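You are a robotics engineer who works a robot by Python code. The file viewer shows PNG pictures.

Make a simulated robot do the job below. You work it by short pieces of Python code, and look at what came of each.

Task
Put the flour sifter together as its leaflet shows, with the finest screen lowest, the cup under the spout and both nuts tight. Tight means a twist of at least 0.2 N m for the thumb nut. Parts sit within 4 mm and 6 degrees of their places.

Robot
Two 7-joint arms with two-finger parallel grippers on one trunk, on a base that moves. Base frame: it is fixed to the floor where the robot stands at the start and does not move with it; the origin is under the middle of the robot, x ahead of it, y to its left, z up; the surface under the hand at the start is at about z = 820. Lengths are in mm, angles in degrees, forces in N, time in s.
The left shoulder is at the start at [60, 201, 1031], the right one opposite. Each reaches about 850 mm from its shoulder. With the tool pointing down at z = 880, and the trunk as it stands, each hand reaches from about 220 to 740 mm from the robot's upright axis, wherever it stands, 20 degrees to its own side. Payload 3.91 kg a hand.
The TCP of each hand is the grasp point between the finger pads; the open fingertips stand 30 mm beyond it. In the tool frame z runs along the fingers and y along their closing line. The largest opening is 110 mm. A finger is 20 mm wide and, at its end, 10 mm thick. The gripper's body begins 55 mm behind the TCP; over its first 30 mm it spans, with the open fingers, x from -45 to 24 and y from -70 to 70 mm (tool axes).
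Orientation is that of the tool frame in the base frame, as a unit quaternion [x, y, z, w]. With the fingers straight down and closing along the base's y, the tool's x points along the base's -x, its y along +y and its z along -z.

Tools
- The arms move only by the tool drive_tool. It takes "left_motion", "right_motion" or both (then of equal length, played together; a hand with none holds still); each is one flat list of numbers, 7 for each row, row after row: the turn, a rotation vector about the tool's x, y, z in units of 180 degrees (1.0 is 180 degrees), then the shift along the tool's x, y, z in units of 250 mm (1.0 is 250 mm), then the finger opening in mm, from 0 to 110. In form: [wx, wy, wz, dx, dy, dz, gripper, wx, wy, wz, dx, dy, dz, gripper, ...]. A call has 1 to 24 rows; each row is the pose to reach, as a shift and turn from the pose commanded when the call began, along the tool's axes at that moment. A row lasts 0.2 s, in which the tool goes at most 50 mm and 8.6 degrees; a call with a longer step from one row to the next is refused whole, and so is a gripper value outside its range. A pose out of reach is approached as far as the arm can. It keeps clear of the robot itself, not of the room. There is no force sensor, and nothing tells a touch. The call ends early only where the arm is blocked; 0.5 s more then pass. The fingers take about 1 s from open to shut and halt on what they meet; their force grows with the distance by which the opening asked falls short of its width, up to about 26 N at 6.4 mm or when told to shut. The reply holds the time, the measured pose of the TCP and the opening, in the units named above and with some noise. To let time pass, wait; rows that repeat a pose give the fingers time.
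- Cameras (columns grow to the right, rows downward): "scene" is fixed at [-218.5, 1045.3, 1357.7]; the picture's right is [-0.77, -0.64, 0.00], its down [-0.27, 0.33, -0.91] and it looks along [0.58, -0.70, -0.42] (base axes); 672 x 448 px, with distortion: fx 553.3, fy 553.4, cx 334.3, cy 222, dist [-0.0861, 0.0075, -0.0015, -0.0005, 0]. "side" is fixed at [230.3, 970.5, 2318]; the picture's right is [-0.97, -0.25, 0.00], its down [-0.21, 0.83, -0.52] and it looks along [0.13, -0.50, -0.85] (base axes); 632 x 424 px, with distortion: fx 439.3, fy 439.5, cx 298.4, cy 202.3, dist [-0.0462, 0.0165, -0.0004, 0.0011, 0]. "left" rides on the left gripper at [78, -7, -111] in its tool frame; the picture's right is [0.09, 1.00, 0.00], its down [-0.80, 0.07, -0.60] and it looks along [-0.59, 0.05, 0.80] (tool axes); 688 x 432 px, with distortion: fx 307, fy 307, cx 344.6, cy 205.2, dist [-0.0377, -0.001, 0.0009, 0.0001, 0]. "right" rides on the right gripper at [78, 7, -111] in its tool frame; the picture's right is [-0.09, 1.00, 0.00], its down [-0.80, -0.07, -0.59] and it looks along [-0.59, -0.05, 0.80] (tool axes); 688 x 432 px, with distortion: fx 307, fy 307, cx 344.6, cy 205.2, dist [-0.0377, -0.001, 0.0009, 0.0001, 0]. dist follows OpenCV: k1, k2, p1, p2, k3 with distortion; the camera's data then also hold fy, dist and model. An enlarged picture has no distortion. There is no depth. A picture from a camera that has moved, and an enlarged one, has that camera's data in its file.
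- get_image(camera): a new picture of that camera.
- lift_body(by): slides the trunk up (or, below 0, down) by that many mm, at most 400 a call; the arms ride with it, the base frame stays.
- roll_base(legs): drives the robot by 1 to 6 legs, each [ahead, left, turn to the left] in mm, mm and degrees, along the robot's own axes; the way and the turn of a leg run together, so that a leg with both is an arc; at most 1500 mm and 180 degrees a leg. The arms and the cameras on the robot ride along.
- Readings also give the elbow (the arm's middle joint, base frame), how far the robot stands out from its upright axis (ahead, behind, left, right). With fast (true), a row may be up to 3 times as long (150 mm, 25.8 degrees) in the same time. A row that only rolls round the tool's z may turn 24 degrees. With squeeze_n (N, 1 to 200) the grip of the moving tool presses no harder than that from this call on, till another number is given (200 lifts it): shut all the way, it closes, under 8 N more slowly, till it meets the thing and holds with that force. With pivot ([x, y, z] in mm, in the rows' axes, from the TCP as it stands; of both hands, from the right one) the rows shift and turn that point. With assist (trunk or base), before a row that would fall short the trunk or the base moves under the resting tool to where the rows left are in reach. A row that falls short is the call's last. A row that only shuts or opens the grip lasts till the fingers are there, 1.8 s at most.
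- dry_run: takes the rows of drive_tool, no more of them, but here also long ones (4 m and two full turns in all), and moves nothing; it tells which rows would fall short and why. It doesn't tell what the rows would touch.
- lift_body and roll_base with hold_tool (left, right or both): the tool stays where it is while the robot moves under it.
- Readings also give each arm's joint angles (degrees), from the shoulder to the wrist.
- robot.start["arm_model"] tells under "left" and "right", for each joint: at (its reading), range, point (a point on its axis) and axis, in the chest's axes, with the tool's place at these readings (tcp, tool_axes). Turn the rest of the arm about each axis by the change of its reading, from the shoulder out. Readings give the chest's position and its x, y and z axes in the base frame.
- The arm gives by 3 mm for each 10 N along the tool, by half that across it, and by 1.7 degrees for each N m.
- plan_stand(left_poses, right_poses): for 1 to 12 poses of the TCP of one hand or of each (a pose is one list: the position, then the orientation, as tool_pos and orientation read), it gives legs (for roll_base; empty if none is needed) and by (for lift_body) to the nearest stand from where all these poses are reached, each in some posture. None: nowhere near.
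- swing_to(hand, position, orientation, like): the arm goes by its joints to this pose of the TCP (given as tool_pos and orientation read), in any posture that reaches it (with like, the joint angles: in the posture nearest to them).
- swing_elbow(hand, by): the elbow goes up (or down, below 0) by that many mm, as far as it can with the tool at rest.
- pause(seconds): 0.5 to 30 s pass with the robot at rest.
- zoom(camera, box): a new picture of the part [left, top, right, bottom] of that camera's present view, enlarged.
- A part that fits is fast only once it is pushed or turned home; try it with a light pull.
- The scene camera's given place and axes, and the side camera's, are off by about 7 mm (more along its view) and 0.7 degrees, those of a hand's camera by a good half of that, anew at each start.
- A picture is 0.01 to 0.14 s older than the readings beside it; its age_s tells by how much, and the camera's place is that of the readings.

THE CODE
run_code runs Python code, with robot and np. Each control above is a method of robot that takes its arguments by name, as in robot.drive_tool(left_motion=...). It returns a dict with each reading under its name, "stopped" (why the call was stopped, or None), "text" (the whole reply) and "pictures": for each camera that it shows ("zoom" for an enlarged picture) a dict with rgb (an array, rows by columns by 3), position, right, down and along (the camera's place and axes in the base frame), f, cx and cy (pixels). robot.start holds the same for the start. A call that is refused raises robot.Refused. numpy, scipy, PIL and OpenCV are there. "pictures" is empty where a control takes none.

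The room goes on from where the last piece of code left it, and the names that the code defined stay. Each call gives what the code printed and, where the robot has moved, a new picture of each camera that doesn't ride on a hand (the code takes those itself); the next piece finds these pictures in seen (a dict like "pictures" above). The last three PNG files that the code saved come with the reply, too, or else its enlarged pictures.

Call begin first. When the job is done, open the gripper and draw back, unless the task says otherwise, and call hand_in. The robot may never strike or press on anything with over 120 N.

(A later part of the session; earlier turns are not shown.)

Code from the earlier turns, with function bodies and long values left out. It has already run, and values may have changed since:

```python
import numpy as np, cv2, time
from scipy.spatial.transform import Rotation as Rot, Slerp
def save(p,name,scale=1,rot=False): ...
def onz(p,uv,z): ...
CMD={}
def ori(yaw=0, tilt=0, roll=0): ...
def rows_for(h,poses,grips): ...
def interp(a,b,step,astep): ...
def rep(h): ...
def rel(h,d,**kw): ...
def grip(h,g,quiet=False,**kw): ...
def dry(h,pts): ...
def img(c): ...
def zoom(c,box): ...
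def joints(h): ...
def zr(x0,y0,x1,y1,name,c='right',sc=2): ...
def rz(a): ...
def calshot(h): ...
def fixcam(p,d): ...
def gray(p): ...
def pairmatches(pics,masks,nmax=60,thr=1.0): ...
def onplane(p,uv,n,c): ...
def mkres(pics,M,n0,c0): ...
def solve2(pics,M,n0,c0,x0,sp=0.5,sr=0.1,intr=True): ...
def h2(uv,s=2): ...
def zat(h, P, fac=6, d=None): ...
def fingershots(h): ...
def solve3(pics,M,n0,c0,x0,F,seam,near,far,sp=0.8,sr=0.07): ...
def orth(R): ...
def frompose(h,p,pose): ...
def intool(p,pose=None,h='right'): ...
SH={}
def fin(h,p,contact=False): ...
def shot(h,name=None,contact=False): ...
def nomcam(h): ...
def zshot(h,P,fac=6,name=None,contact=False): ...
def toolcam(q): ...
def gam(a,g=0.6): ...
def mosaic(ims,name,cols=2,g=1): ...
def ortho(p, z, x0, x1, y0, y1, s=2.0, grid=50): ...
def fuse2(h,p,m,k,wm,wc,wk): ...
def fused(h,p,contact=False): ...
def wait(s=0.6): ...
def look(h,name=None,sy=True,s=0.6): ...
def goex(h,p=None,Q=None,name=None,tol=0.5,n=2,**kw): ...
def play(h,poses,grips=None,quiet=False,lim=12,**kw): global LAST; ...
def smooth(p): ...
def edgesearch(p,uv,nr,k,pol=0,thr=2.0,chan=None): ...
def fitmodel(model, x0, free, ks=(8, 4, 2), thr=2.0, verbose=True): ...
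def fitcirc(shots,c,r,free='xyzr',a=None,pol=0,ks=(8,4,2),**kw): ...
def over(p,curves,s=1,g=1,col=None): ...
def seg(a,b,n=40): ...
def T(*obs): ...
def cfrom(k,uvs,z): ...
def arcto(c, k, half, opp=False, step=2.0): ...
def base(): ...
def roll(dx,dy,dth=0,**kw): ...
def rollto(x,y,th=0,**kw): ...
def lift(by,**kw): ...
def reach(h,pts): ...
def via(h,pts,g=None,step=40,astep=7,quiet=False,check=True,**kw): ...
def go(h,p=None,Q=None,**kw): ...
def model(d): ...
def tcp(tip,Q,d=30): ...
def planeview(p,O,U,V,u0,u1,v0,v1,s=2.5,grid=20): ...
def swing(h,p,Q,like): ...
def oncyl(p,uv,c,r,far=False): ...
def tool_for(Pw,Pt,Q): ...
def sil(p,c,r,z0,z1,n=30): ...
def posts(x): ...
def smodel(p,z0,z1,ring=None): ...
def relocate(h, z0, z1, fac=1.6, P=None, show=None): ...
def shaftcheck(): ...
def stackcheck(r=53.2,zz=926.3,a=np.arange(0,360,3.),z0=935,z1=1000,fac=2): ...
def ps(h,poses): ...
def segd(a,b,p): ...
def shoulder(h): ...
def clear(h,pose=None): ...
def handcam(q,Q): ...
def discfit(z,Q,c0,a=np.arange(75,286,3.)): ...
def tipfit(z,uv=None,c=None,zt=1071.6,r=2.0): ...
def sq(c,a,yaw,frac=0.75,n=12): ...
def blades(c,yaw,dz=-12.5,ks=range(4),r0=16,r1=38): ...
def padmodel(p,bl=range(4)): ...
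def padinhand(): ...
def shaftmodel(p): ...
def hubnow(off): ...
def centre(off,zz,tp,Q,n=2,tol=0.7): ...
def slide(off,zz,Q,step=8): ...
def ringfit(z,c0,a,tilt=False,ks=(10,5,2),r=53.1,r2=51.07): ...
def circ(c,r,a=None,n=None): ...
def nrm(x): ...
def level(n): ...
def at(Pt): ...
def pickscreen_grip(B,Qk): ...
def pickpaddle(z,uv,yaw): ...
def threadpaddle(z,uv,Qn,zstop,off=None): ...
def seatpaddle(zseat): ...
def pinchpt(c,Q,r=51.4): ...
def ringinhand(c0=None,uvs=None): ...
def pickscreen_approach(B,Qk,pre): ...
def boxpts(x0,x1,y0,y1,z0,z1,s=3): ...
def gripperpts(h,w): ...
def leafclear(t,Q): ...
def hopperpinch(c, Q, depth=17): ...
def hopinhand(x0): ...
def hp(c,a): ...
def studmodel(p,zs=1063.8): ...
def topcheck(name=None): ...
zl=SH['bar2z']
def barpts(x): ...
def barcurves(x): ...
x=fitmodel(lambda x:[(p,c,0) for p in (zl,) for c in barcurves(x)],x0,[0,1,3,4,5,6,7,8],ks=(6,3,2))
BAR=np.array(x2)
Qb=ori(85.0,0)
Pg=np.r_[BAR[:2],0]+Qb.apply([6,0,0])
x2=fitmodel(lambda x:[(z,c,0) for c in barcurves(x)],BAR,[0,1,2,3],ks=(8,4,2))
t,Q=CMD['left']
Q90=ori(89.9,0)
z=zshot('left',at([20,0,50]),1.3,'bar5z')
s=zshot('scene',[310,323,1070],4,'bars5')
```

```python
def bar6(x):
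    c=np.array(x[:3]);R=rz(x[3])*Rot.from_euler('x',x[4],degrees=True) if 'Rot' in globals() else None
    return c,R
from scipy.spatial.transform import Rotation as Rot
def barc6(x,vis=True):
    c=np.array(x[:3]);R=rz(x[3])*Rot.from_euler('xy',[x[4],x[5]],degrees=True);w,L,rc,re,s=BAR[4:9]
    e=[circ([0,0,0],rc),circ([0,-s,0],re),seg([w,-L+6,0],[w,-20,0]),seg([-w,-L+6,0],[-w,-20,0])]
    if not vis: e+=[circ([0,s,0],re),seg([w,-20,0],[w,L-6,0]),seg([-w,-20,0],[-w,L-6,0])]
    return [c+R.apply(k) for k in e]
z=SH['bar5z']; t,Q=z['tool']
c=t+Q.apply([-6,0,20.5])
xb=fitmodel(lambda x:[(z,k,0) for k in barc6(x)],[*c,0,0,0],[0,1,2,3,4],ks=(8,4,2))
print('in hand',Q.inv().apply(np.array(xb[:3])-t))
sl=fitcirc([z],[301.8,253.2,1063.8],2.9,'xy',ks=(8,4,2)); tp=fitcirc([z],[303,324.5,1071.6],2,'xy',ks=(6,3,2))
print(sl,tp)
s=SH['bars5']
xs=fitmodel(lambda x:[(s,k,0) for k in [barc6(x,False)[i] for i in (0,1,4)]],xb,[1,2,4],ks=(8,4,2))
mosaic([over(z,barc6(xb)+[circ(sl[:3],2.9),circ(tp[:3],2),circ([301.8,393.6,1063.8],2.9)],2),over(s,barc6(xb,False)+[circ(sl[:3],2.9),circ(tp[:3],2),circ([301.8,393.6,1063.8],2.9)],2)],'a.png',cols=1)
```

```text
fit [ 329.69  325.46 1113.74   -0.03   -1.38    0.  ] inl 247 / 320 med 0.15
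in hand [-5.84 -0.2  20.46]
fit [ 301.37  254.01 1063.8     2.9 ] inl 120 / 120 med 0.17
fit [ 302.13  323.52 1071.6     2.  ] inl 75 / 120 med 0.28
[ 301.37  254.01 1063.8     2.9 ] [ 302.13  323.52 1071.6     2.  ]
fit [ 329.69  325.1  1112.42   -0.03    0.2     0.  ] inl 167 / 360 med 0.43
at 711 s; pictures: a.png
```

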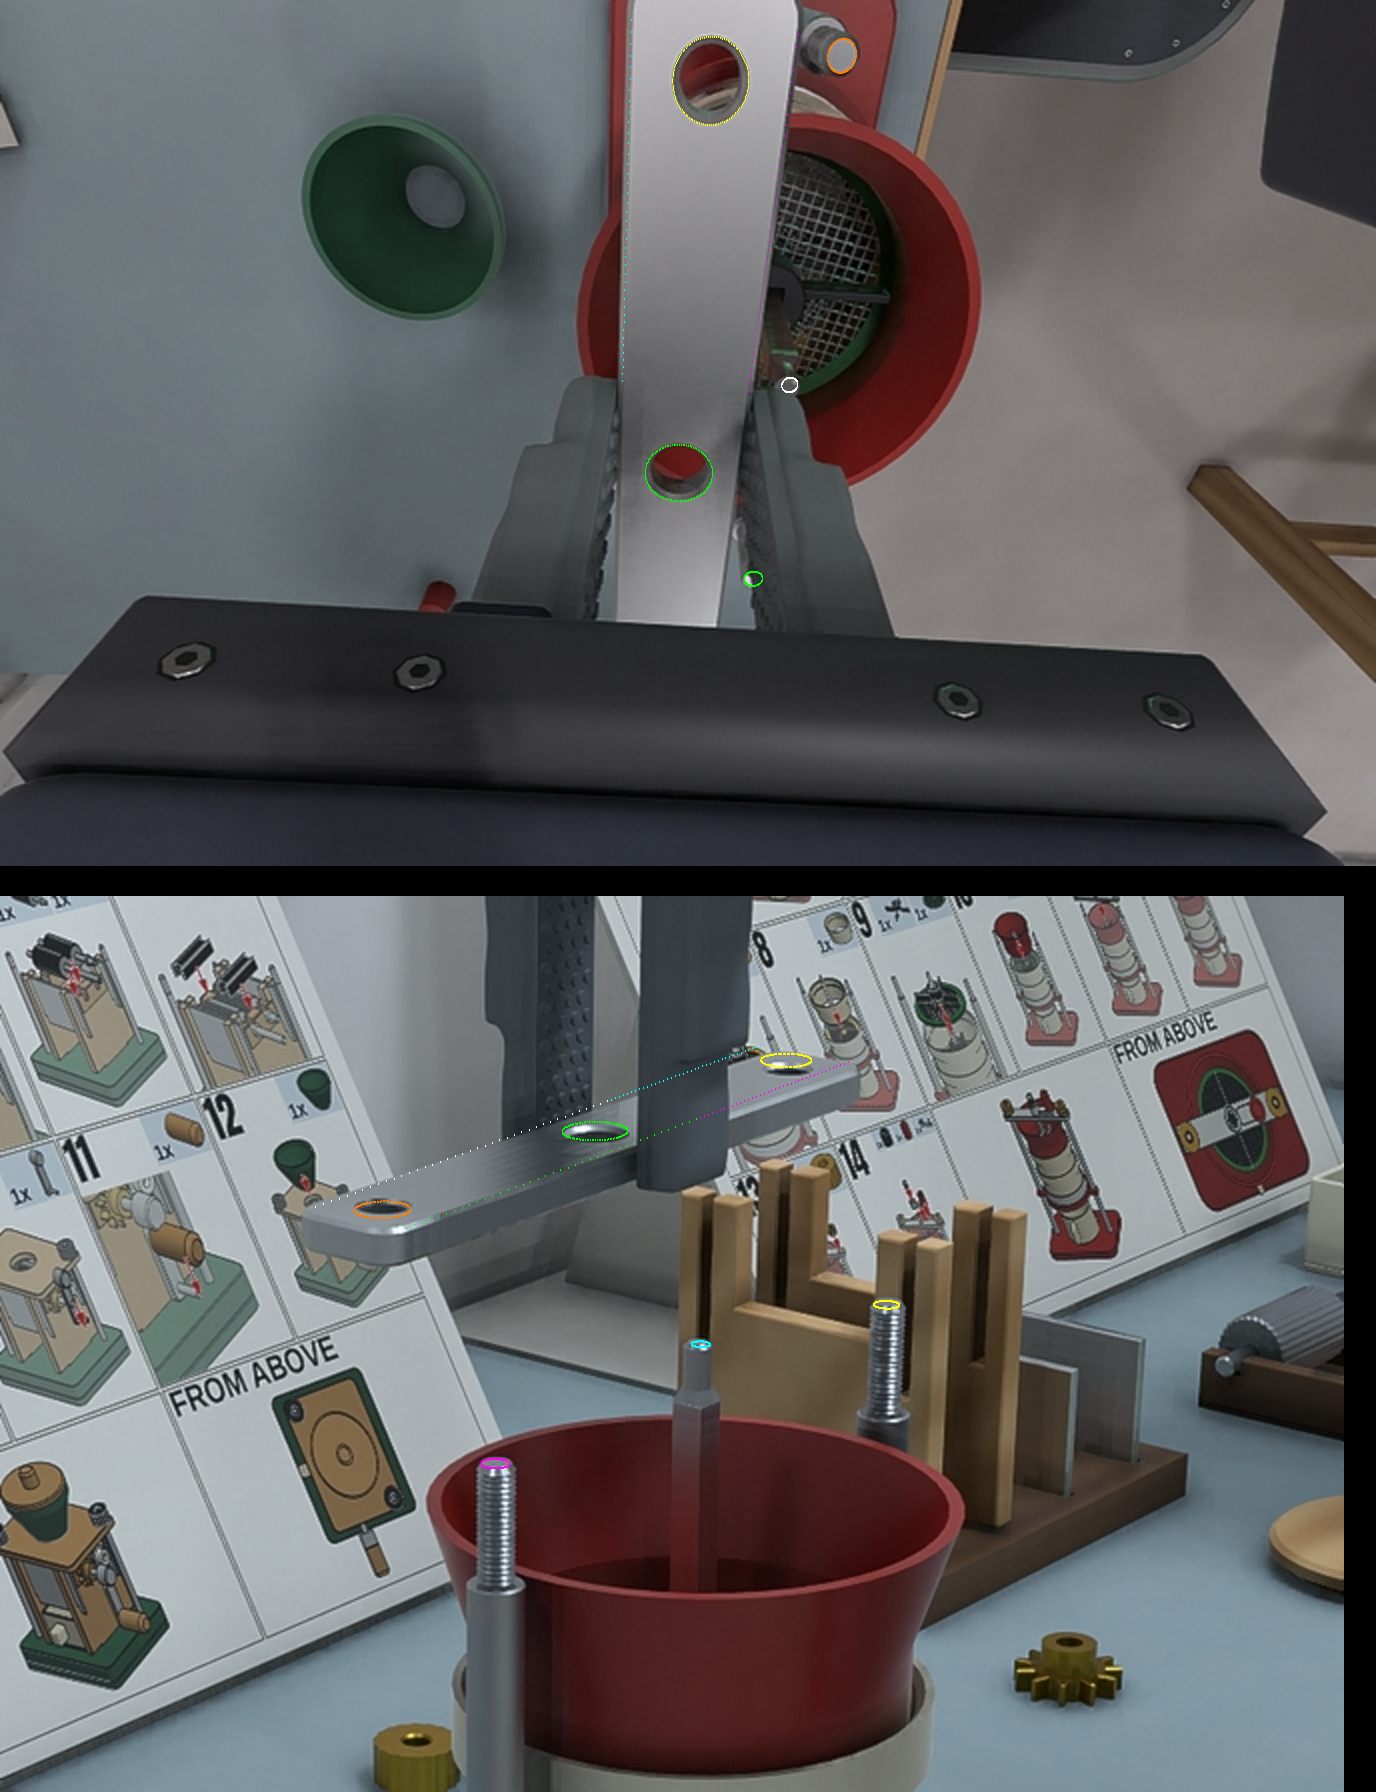

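```python
xb=fitmodel(lambda x:[(z,k,0) for k in barc6(x)],[*c,0,0,0],[0,1,2,3],ks=(8,4,2))
BIN=Q.inv().apply(np.array(xb[:3])-t); BR=Q.inv()*rz(xb[3]); print(BIN,(Q.inv()*rz(xb[3])).as_rotvec(degrees=True))
Qw=rz(-0.12)*BR.inv()
def barcheck(name=None):
    look('left'); t,Q=CMD['left']
    z=zshot('left',at([30,0,25]),1.9,name); t,Q=z['tool']
    cb=t+Q.apply(BIN); Rb=Q*BR
    e=Rb.as_euler('zxy',degrees=True)
    xb=[*cb,e[0],e[1],e[2]]
    print('bar model',np.round(xb,2))
    s=zshot('scene',[302,323,1065],5,name+'s' if name else None)
    return z,s,xb
go('left',tool_for([301.8,323.4,1084],BIN,Qw),Qw,step=12)
z,s,xb=barcheck('bar6')
z2=zshot('left',[301.8,253.2,1075],6,'bar6e')
ex=[circ([301.8,253.2,1063.8],2.9),circ([302.5,324,1071.6],2),circ([301.8,393.6,1063.8],2.9)]
mosaic([over(z,barc6(xb)+ex,1),over(z2,barc6(xb)+ex,1)],'a.png'); mosaic([over(s,barc6(xb,False)+ex,2)],'b.png',cols=1)
```

```text
fit [ 329.68  325.62 1113.54   -0.07    0.      0.  ] inl 252 / 320 med 0.29
[-6.01 -0.19 20.67] [-127.14  127.33    0.36]
left pos [ 303.5  317.1 1105.7] err [ 1.83 -0.25  1.05] rot err [ 0.05 -0.05 -0.12] w 25.5 t 712.3
bar model [ 303.2   322.48 1084.52   -0.03    0.04   -0.  ]
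at 713 s; pictures: scene, side, a.png, b.png
```

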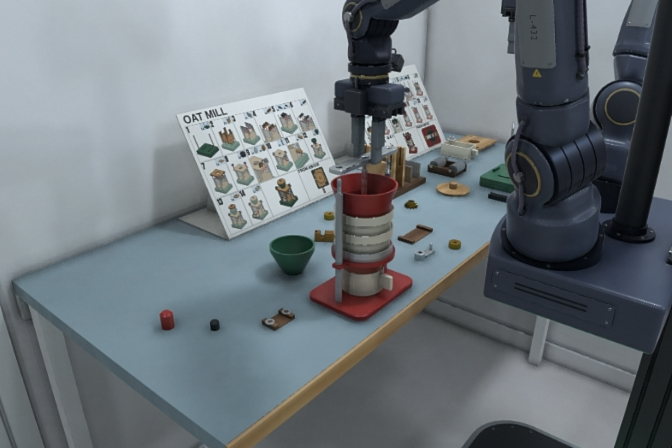

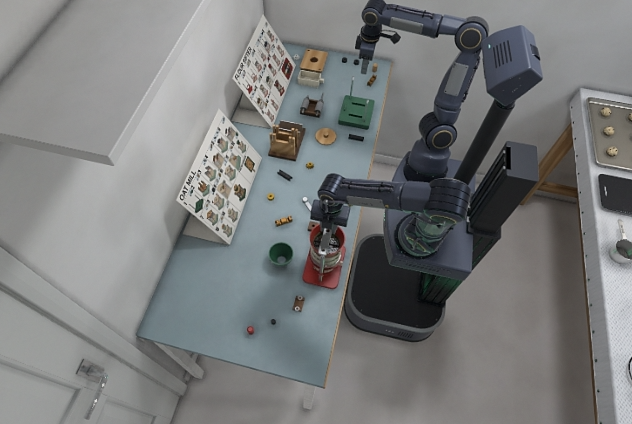

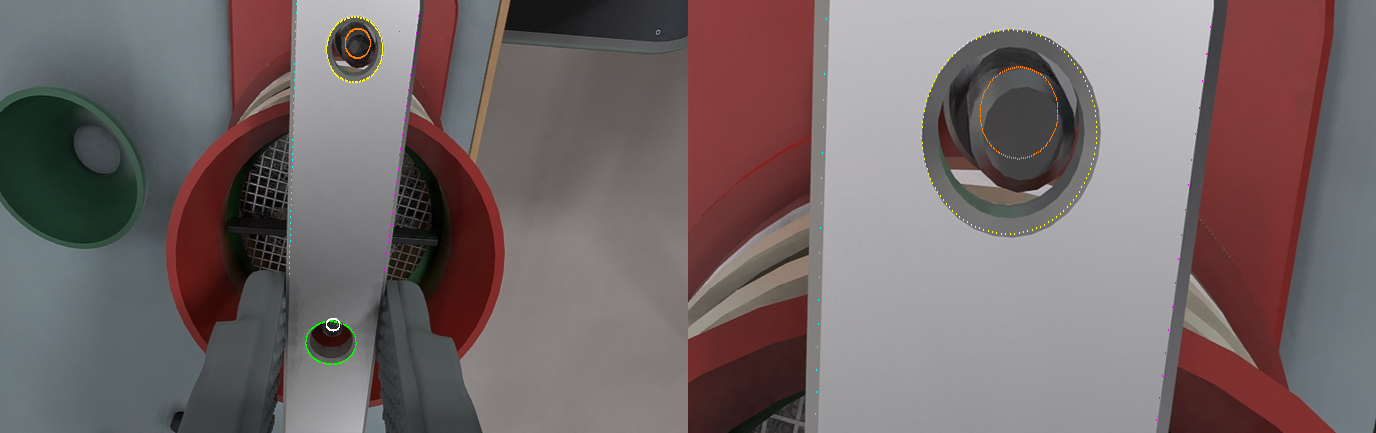

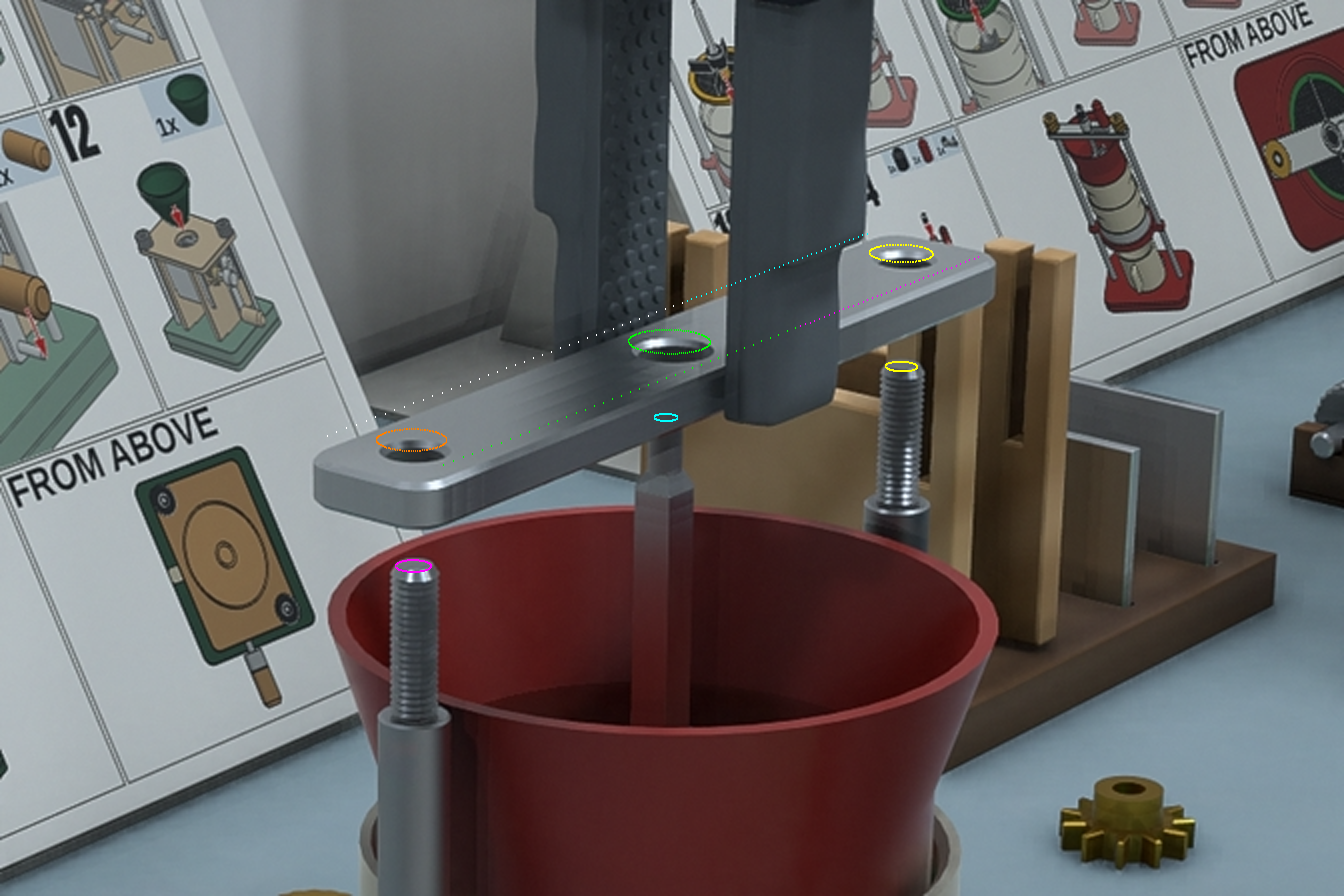

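```python
def studoff(z2,guess):
    t,Q=z2['tool'];cb=t+Q.apply(BIN);Rb=Q*BR;hole=cb+Rb.apply([0,-BAR[8],0])
    sl=fitcirc([z2],[*guess,1063.8],2.9,'xy',ks=(10,5,3))
    d=sl[:2]-hole[:2]; print('stud-hole',d,'bar top z',cb[2],'euler',Rb.as_euler('zxy',degrees=True)); return sl,d
sl,d=studoff(z2,[301.4,254.5])
t,Q=CMD['left']; cb=t+Q.apply(BIN)
go('left',tool_for([cb[0]+d[0],cb[1]+d[1],1076],BIN,Qw),Qw,step=4)
z,s,xb=barcheck('bar7'); z2=zshot('left',[301.8,253.2,1070],6,'bar7e')
sl,d=studoff(z2,sl[:2])
ex=[circ(sl[:3],2.9),circ([302.5,324,1071.6],2),circ([301.8,393.6,1063.8],2.9)]
mosaic([over(z,barc6(xb)+ex,1),over(z2,barc6(xb)+ex,1)],'a.png'); mosaic([over(s,barc6(xb,False)+ex,2)],'b.png',cols=1)
```

```text
fit [ 301.45  254.49 1063.8     2.9 ] inl 55 / 120 med 1.09
stud-hole [-1.72  1.87] bar top z 1084.520044343316 euler [-0.03  0.04 -0.  ]
left pos [ 301.4  319.2 1096.2] err [ 0.05  0.91 -0.45] rot err [-0.36 -0.29  0.04] w 25.5 t 713.9
bar model [ 300.03  324.95 1075.92   -0.08   -0.39   -0.22]
fit [ 300.83  254.91 1063.8     2.9 ] inl 52 / 120 med 1.03
stud-hole [ 0.89 -0.19] bar top z 1075.9202669134218 euler [-0.08 -0.39 -0.22]
at 715 s; pictures: scene, side, a.png, b.png
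```

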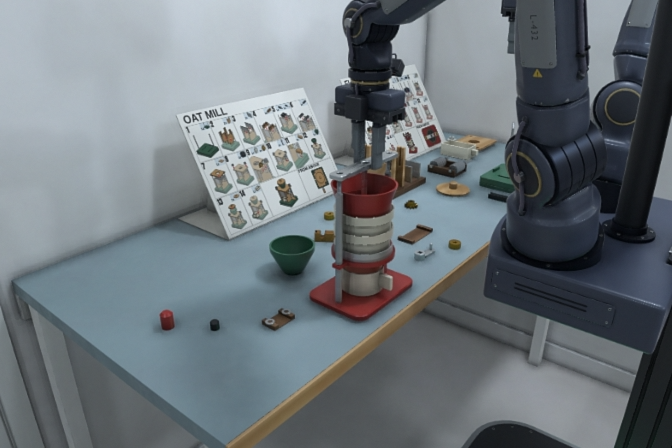

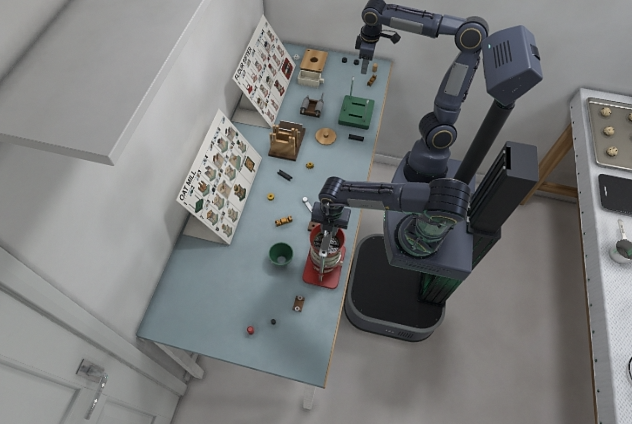

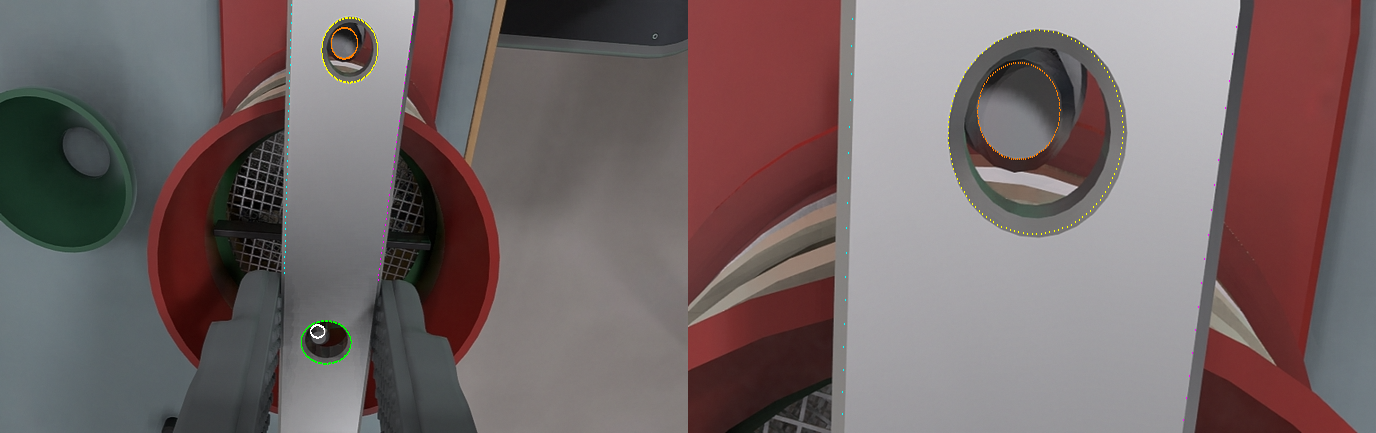

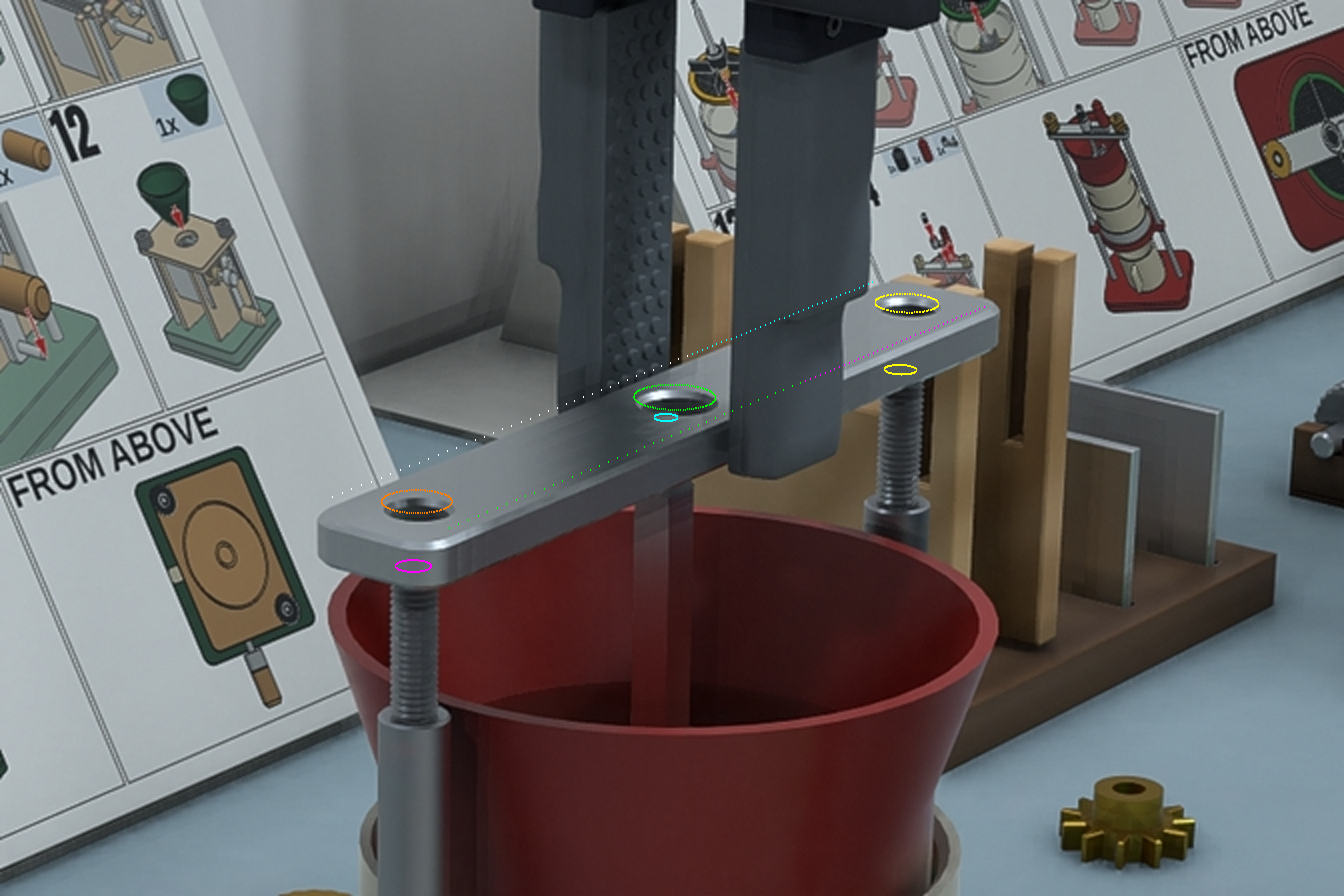

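```python
t,Q=CMD['left']; cb=t+Q.apply(BIN)
go('left',tool_for([cb[0]+0.8,cb[1]-0.2,1065],BIN,Qw),Qw,step=2)
z,s,xb=barcheck('bar8'); z2=zshot('left',[301.8,253.2,1064],6,'bar8e')
sl,d=studoff(z2,sl[:2])
ex=[circ(sl[:3],2.9),circ([302.5,324,1071.6],2),circ([301.8,393.6,1063.8],2.9)]
mosaic([over(z,barc6(xb)+ex,1),over(z2,barc6(xb)+ex,1)],'a.png'); mosaic([over(s,barc6(xb,False)+ex,2)],'b.png',cols=1)
```

```text
left pos [ 303.6  316.7 1085.3] err [ 2.9  -2.   -0.35] rot err [-0.03  0.03 -0.04] w 25.5 t 716.0
bar model [ 301.64  323.14 1064.47    0.03    0.09    0.08]
fit [ 300.58  254.99 1063.8     2.9 ] inl 23 / 120 med 1.20
stud-hole [-1.1  1.7] bar top z 1064.465989097364 euler [0.03 0.09 0.08]
at 717 s; pictures: scene, side, a.png, b.png
```

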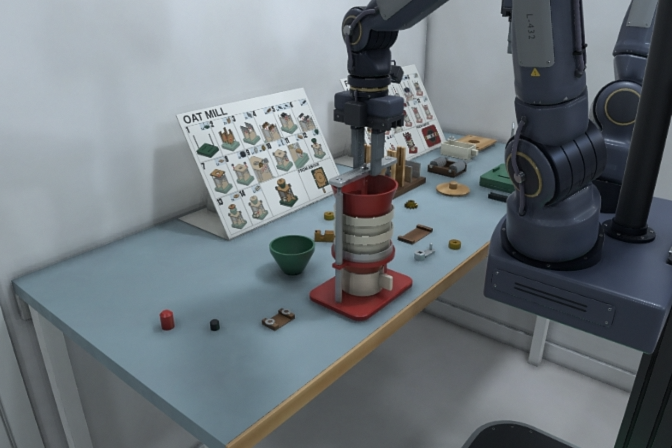

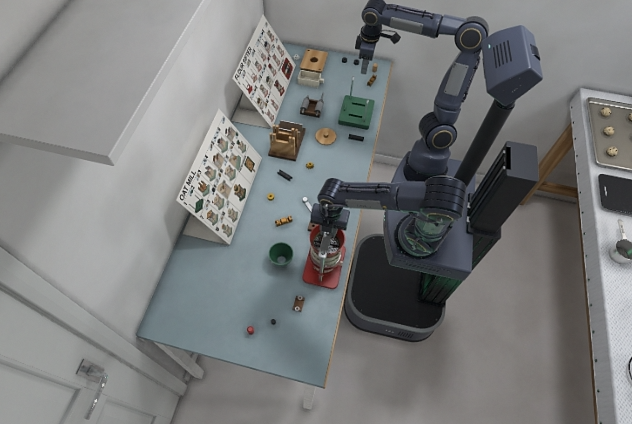

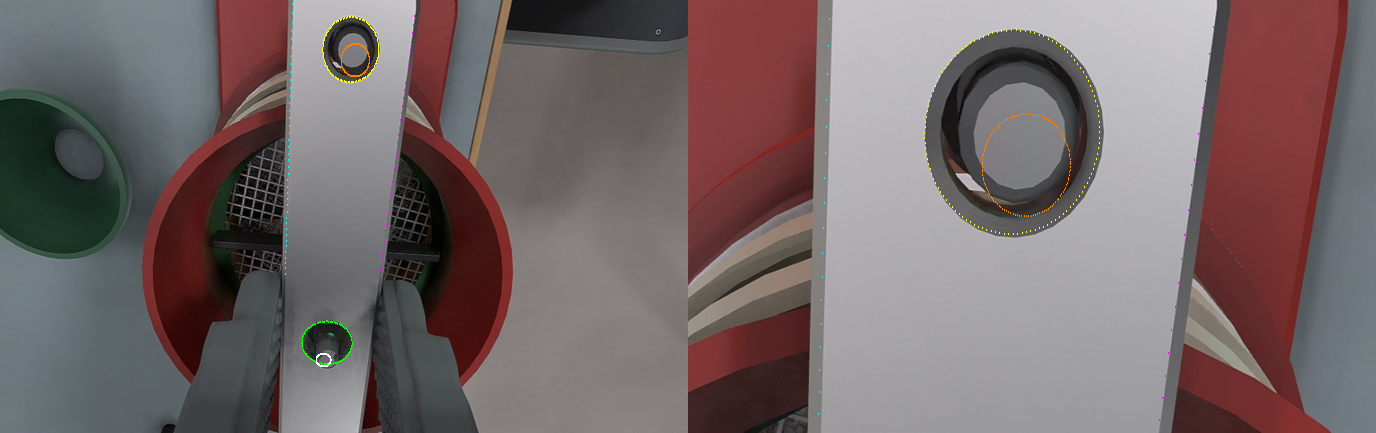

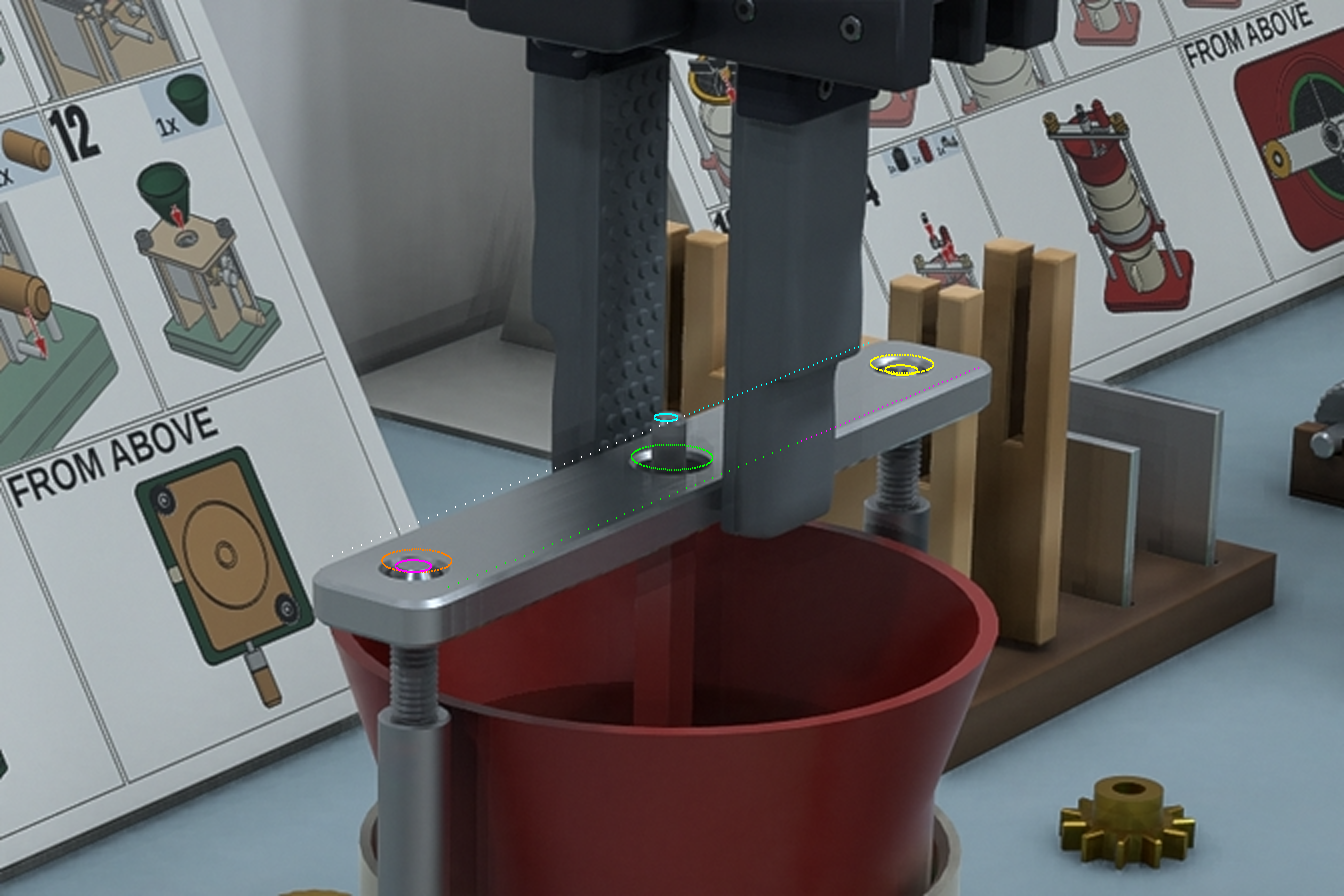

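```python
t,Q=CMD['left']
go('left',t+[-0.3,0.1,-17],Q,step=2.5)
z,s,xb=barcheck('bar9'); z2=zshot('left',[301.8,253.2,1055],6,'bar9e')
ex=[circ([302.5,324,1071.6],2),circ([301.8,393.6,1063.8],2.9)]
mosaic([over(z,barc6(xb)+ex,1),over(z2,barc6(xb)+ex,1)],'a.png'); mosaic([over(s,barc6(xb,False)+ex,2)],'b.png',cols=1)
```

```text
left pos [ 302.3  318.3 1069.5] err [1.05 1.14 1.39] rot err [-0.13 -0.05 -0.19] w 25.5 t 718.4
bar model [ 301.57  323.26 1048.48   -0.07   -0.01   -0.03]
at 719 s; pictures: scene, side, a.png, b.png
```

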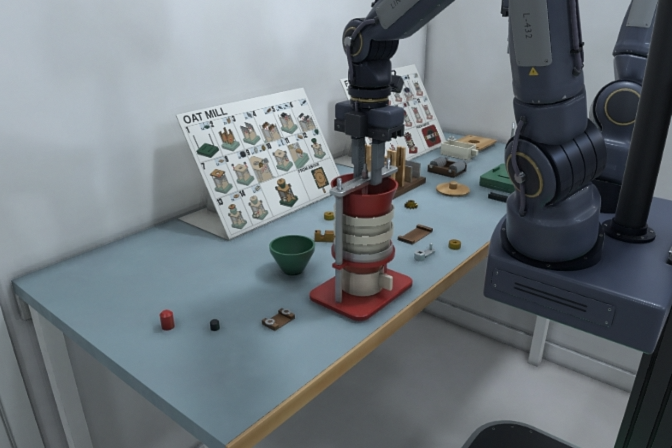

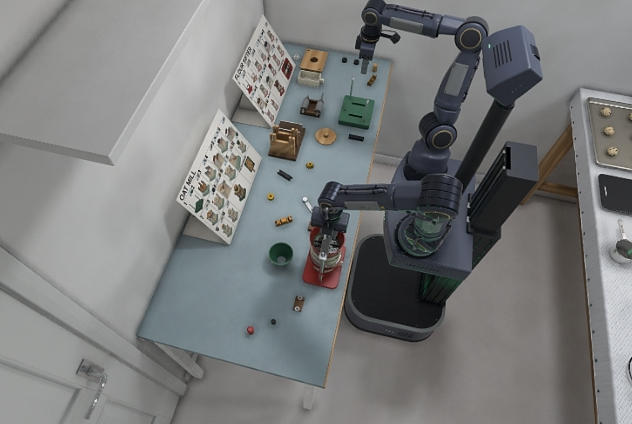

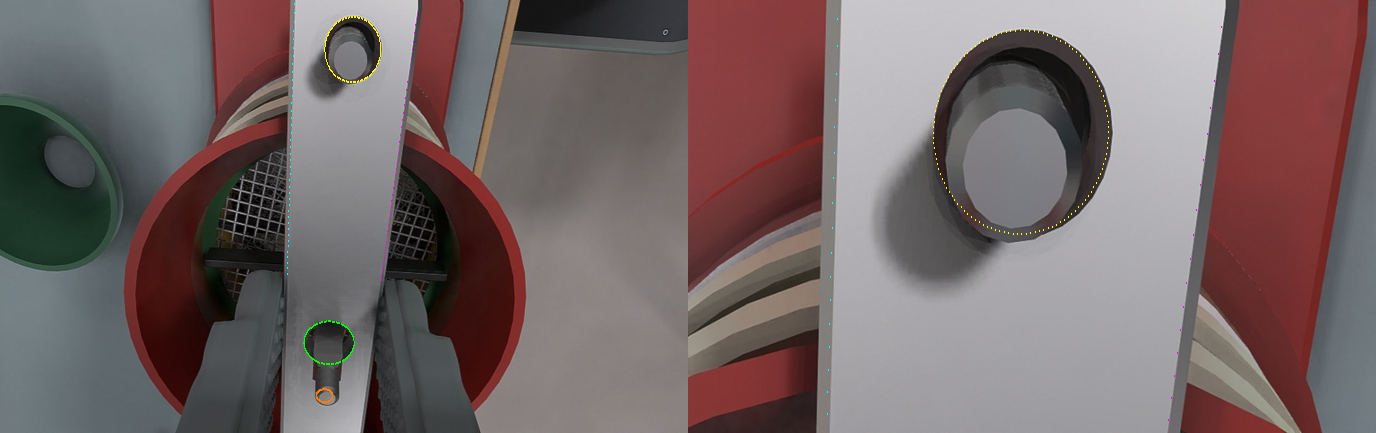

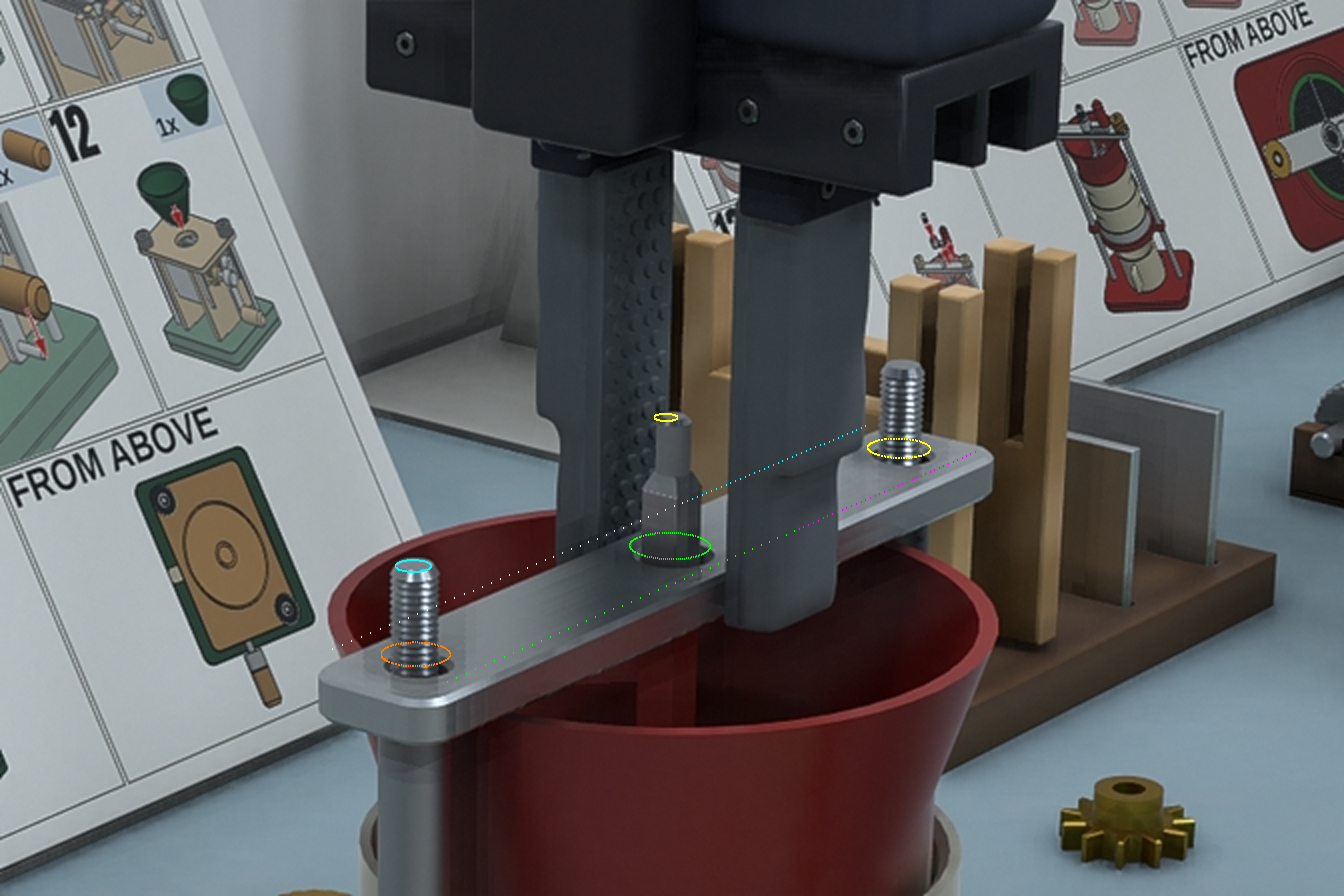

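```python
t,Q=CMD['left']
go('left',t+[0,0,-1.2],Q,step=2.5); grip('left',40)
go('left',t+[0,0,75],Q,step=15); look('left')
z=zshot('left',[302,315,1046],2,'bar10'); s=zshot('scene',[302,323,1050],5,'bar10s')
xs=fitmodel(lambda x:[(s,k,0) for k in [barc6(x,False)[i] for i in (0,1,4)]],[301.8,323.4,1046,-0.1,0,0],[1,2,4],ks=(8,4,2))
xh=fitmodel(lambda x:[(z,k,0) for k in barc6(x,False)],[301.8,323.4,1046,-0.1,0,0],[0,1,2,3],ks=(6,3,2))
mosaic([over(z,barc6(xh,False),2),over(s,barc6(xs,False),2)],'a.png',cols=1)
```

```text
left pos [ 300.4  318.2 1069.2] err [-1.04  0.99  1.27] rot err [ 0.06 -0.01 -0.09] w 25.5 t 719.6
left pos [ 300.4  318.6 1067.3] err [-1.04  1.39 -0.63] rot err [ 0.06 -0.01 -0.09] w 40.5 t 720.1
left pos [ 299.9  316.1 1144.7] err [-1.54 -1.11  0.57] rot err [-0.02 -0.1  -0.  ] w 40.5 t 721.7
fit [ 301.8   322.09 1045.35   -0.1    -0.19    0.  ] inl 287 / 360 med 0.28
fit [ 300.27  323.56 1046.92   -0.11    0.      0.  ] inl 356 / 520 med 0.14
at 722 s; pictures: scene, side, a.png
```

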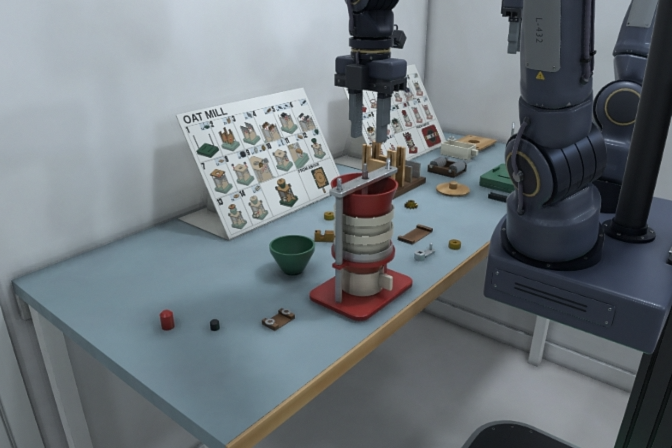

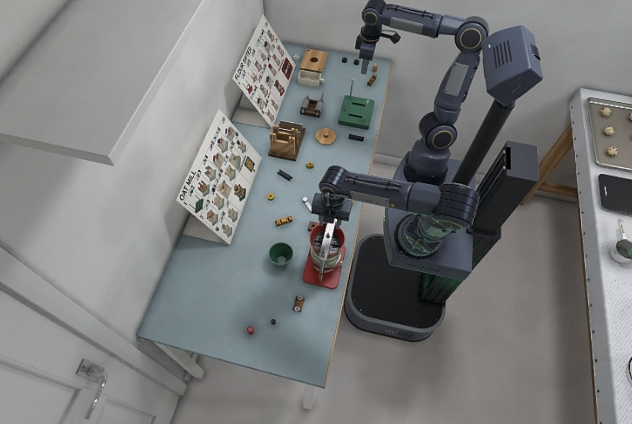

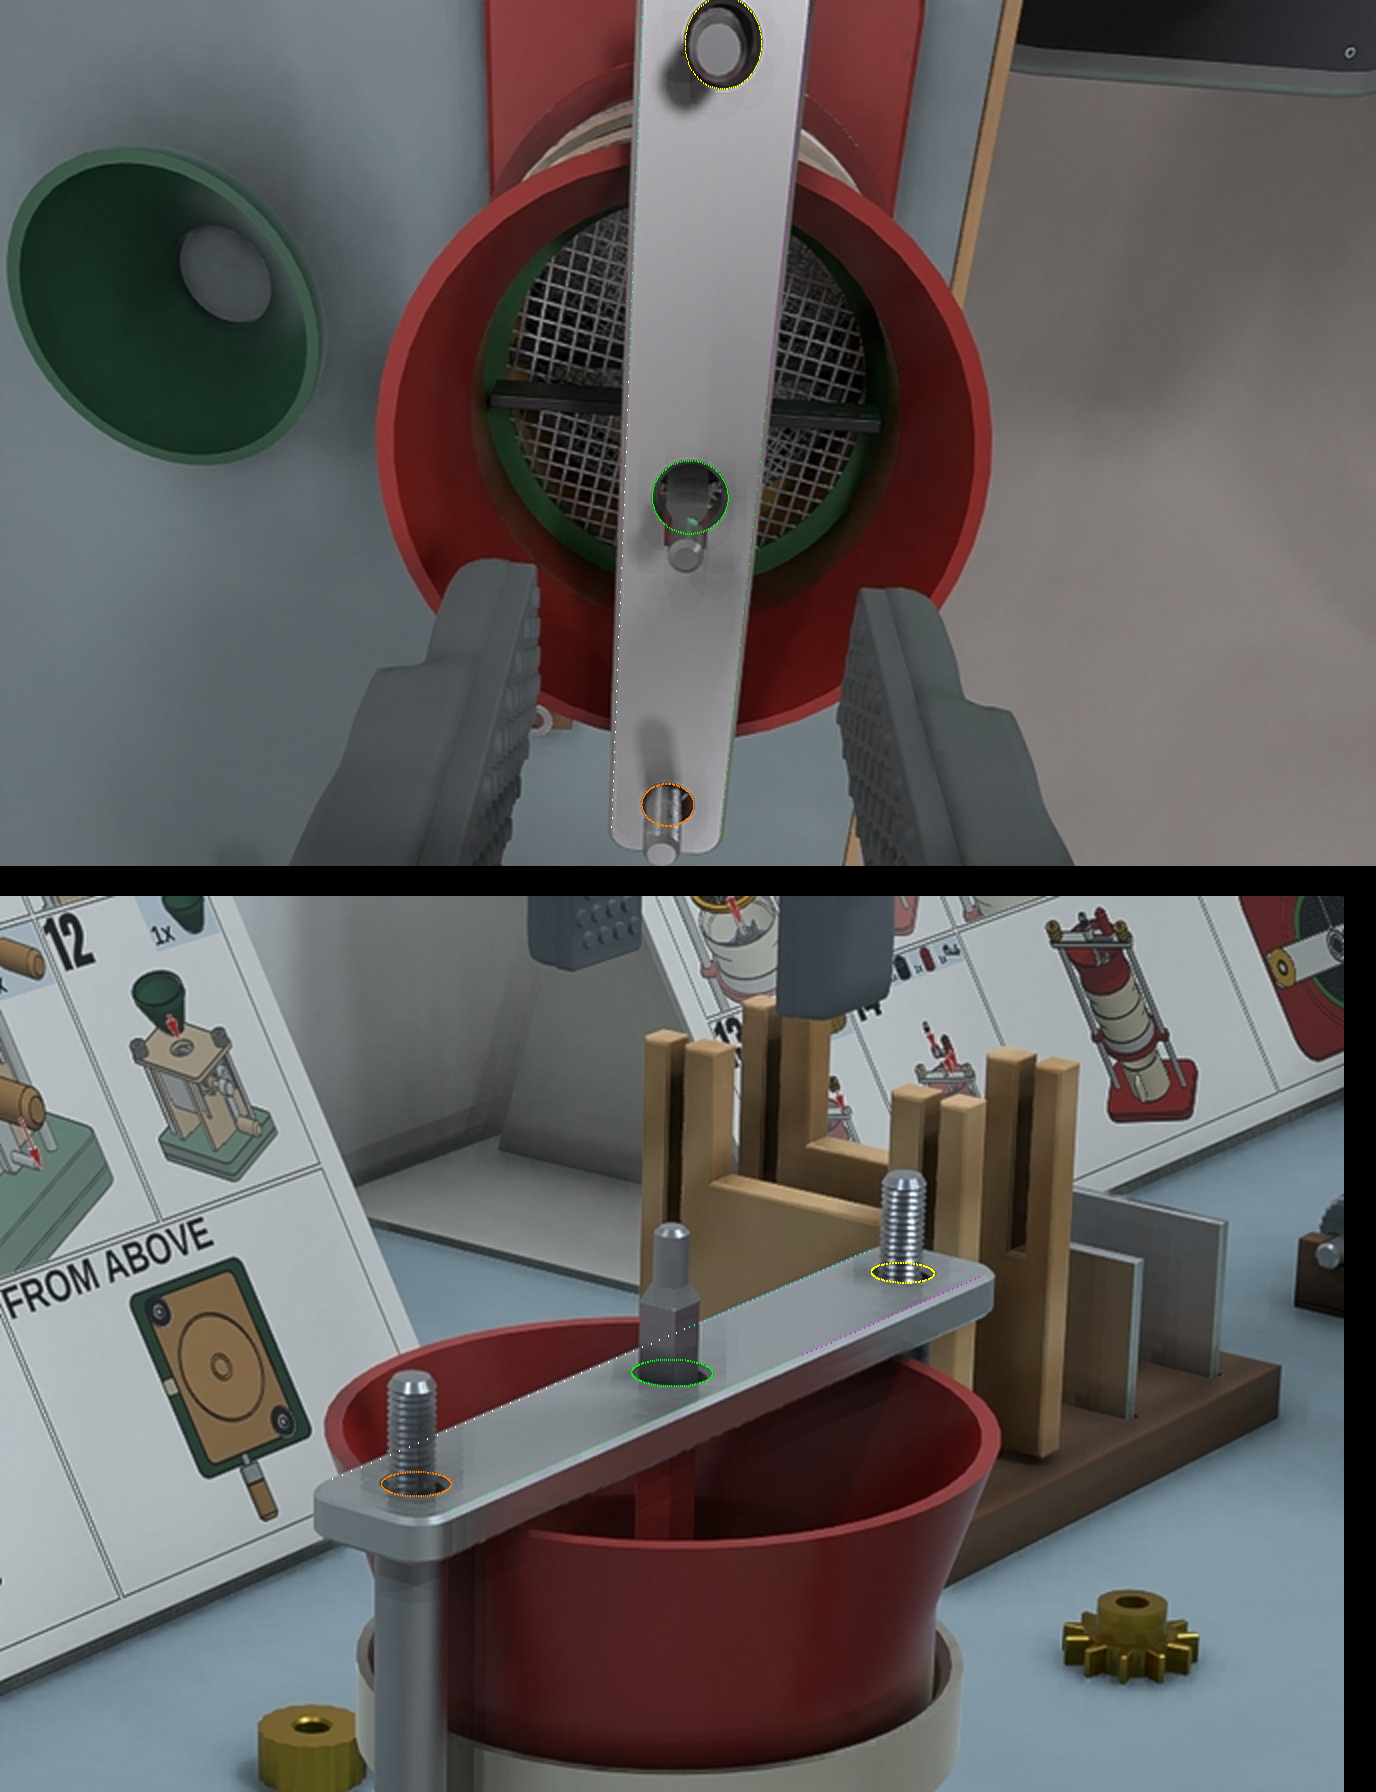

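```python
via('left',[([310,330,1160],Q90),([400,490,1160],ori(30,0)),([400,490,1160],ori(0,0))],g=40); look('left'); joints('left'); clear('left')
z=zshot('left',[357,490,830],4,'w1'); s=zshot('scene',[357,490,830],6,'w1s')
p=shot('left','w1f')
mosaic([over(z,[],2),over(s,[],2)],'a.png',cols=1); save(p,'b.png',1.5)
```

```text
left pos [ 401.6  491.6 1161.5] err [1.6 1.6 1.5] rot err [-0.11  0.   -0.23] w 40.5 t 725.7
left [2.3, 18.8, -20.7, 76.7, -12.2, 78.3, -20.7] elbow [111.3, 381.9, 1429.5] chest [-49.8, 66.8, 1130.3]
left arm clearance to posts 236 elbow [ 111.3  381.9 1429.5]
at 726 s; pictures: scene, side, a.png, b.png
```

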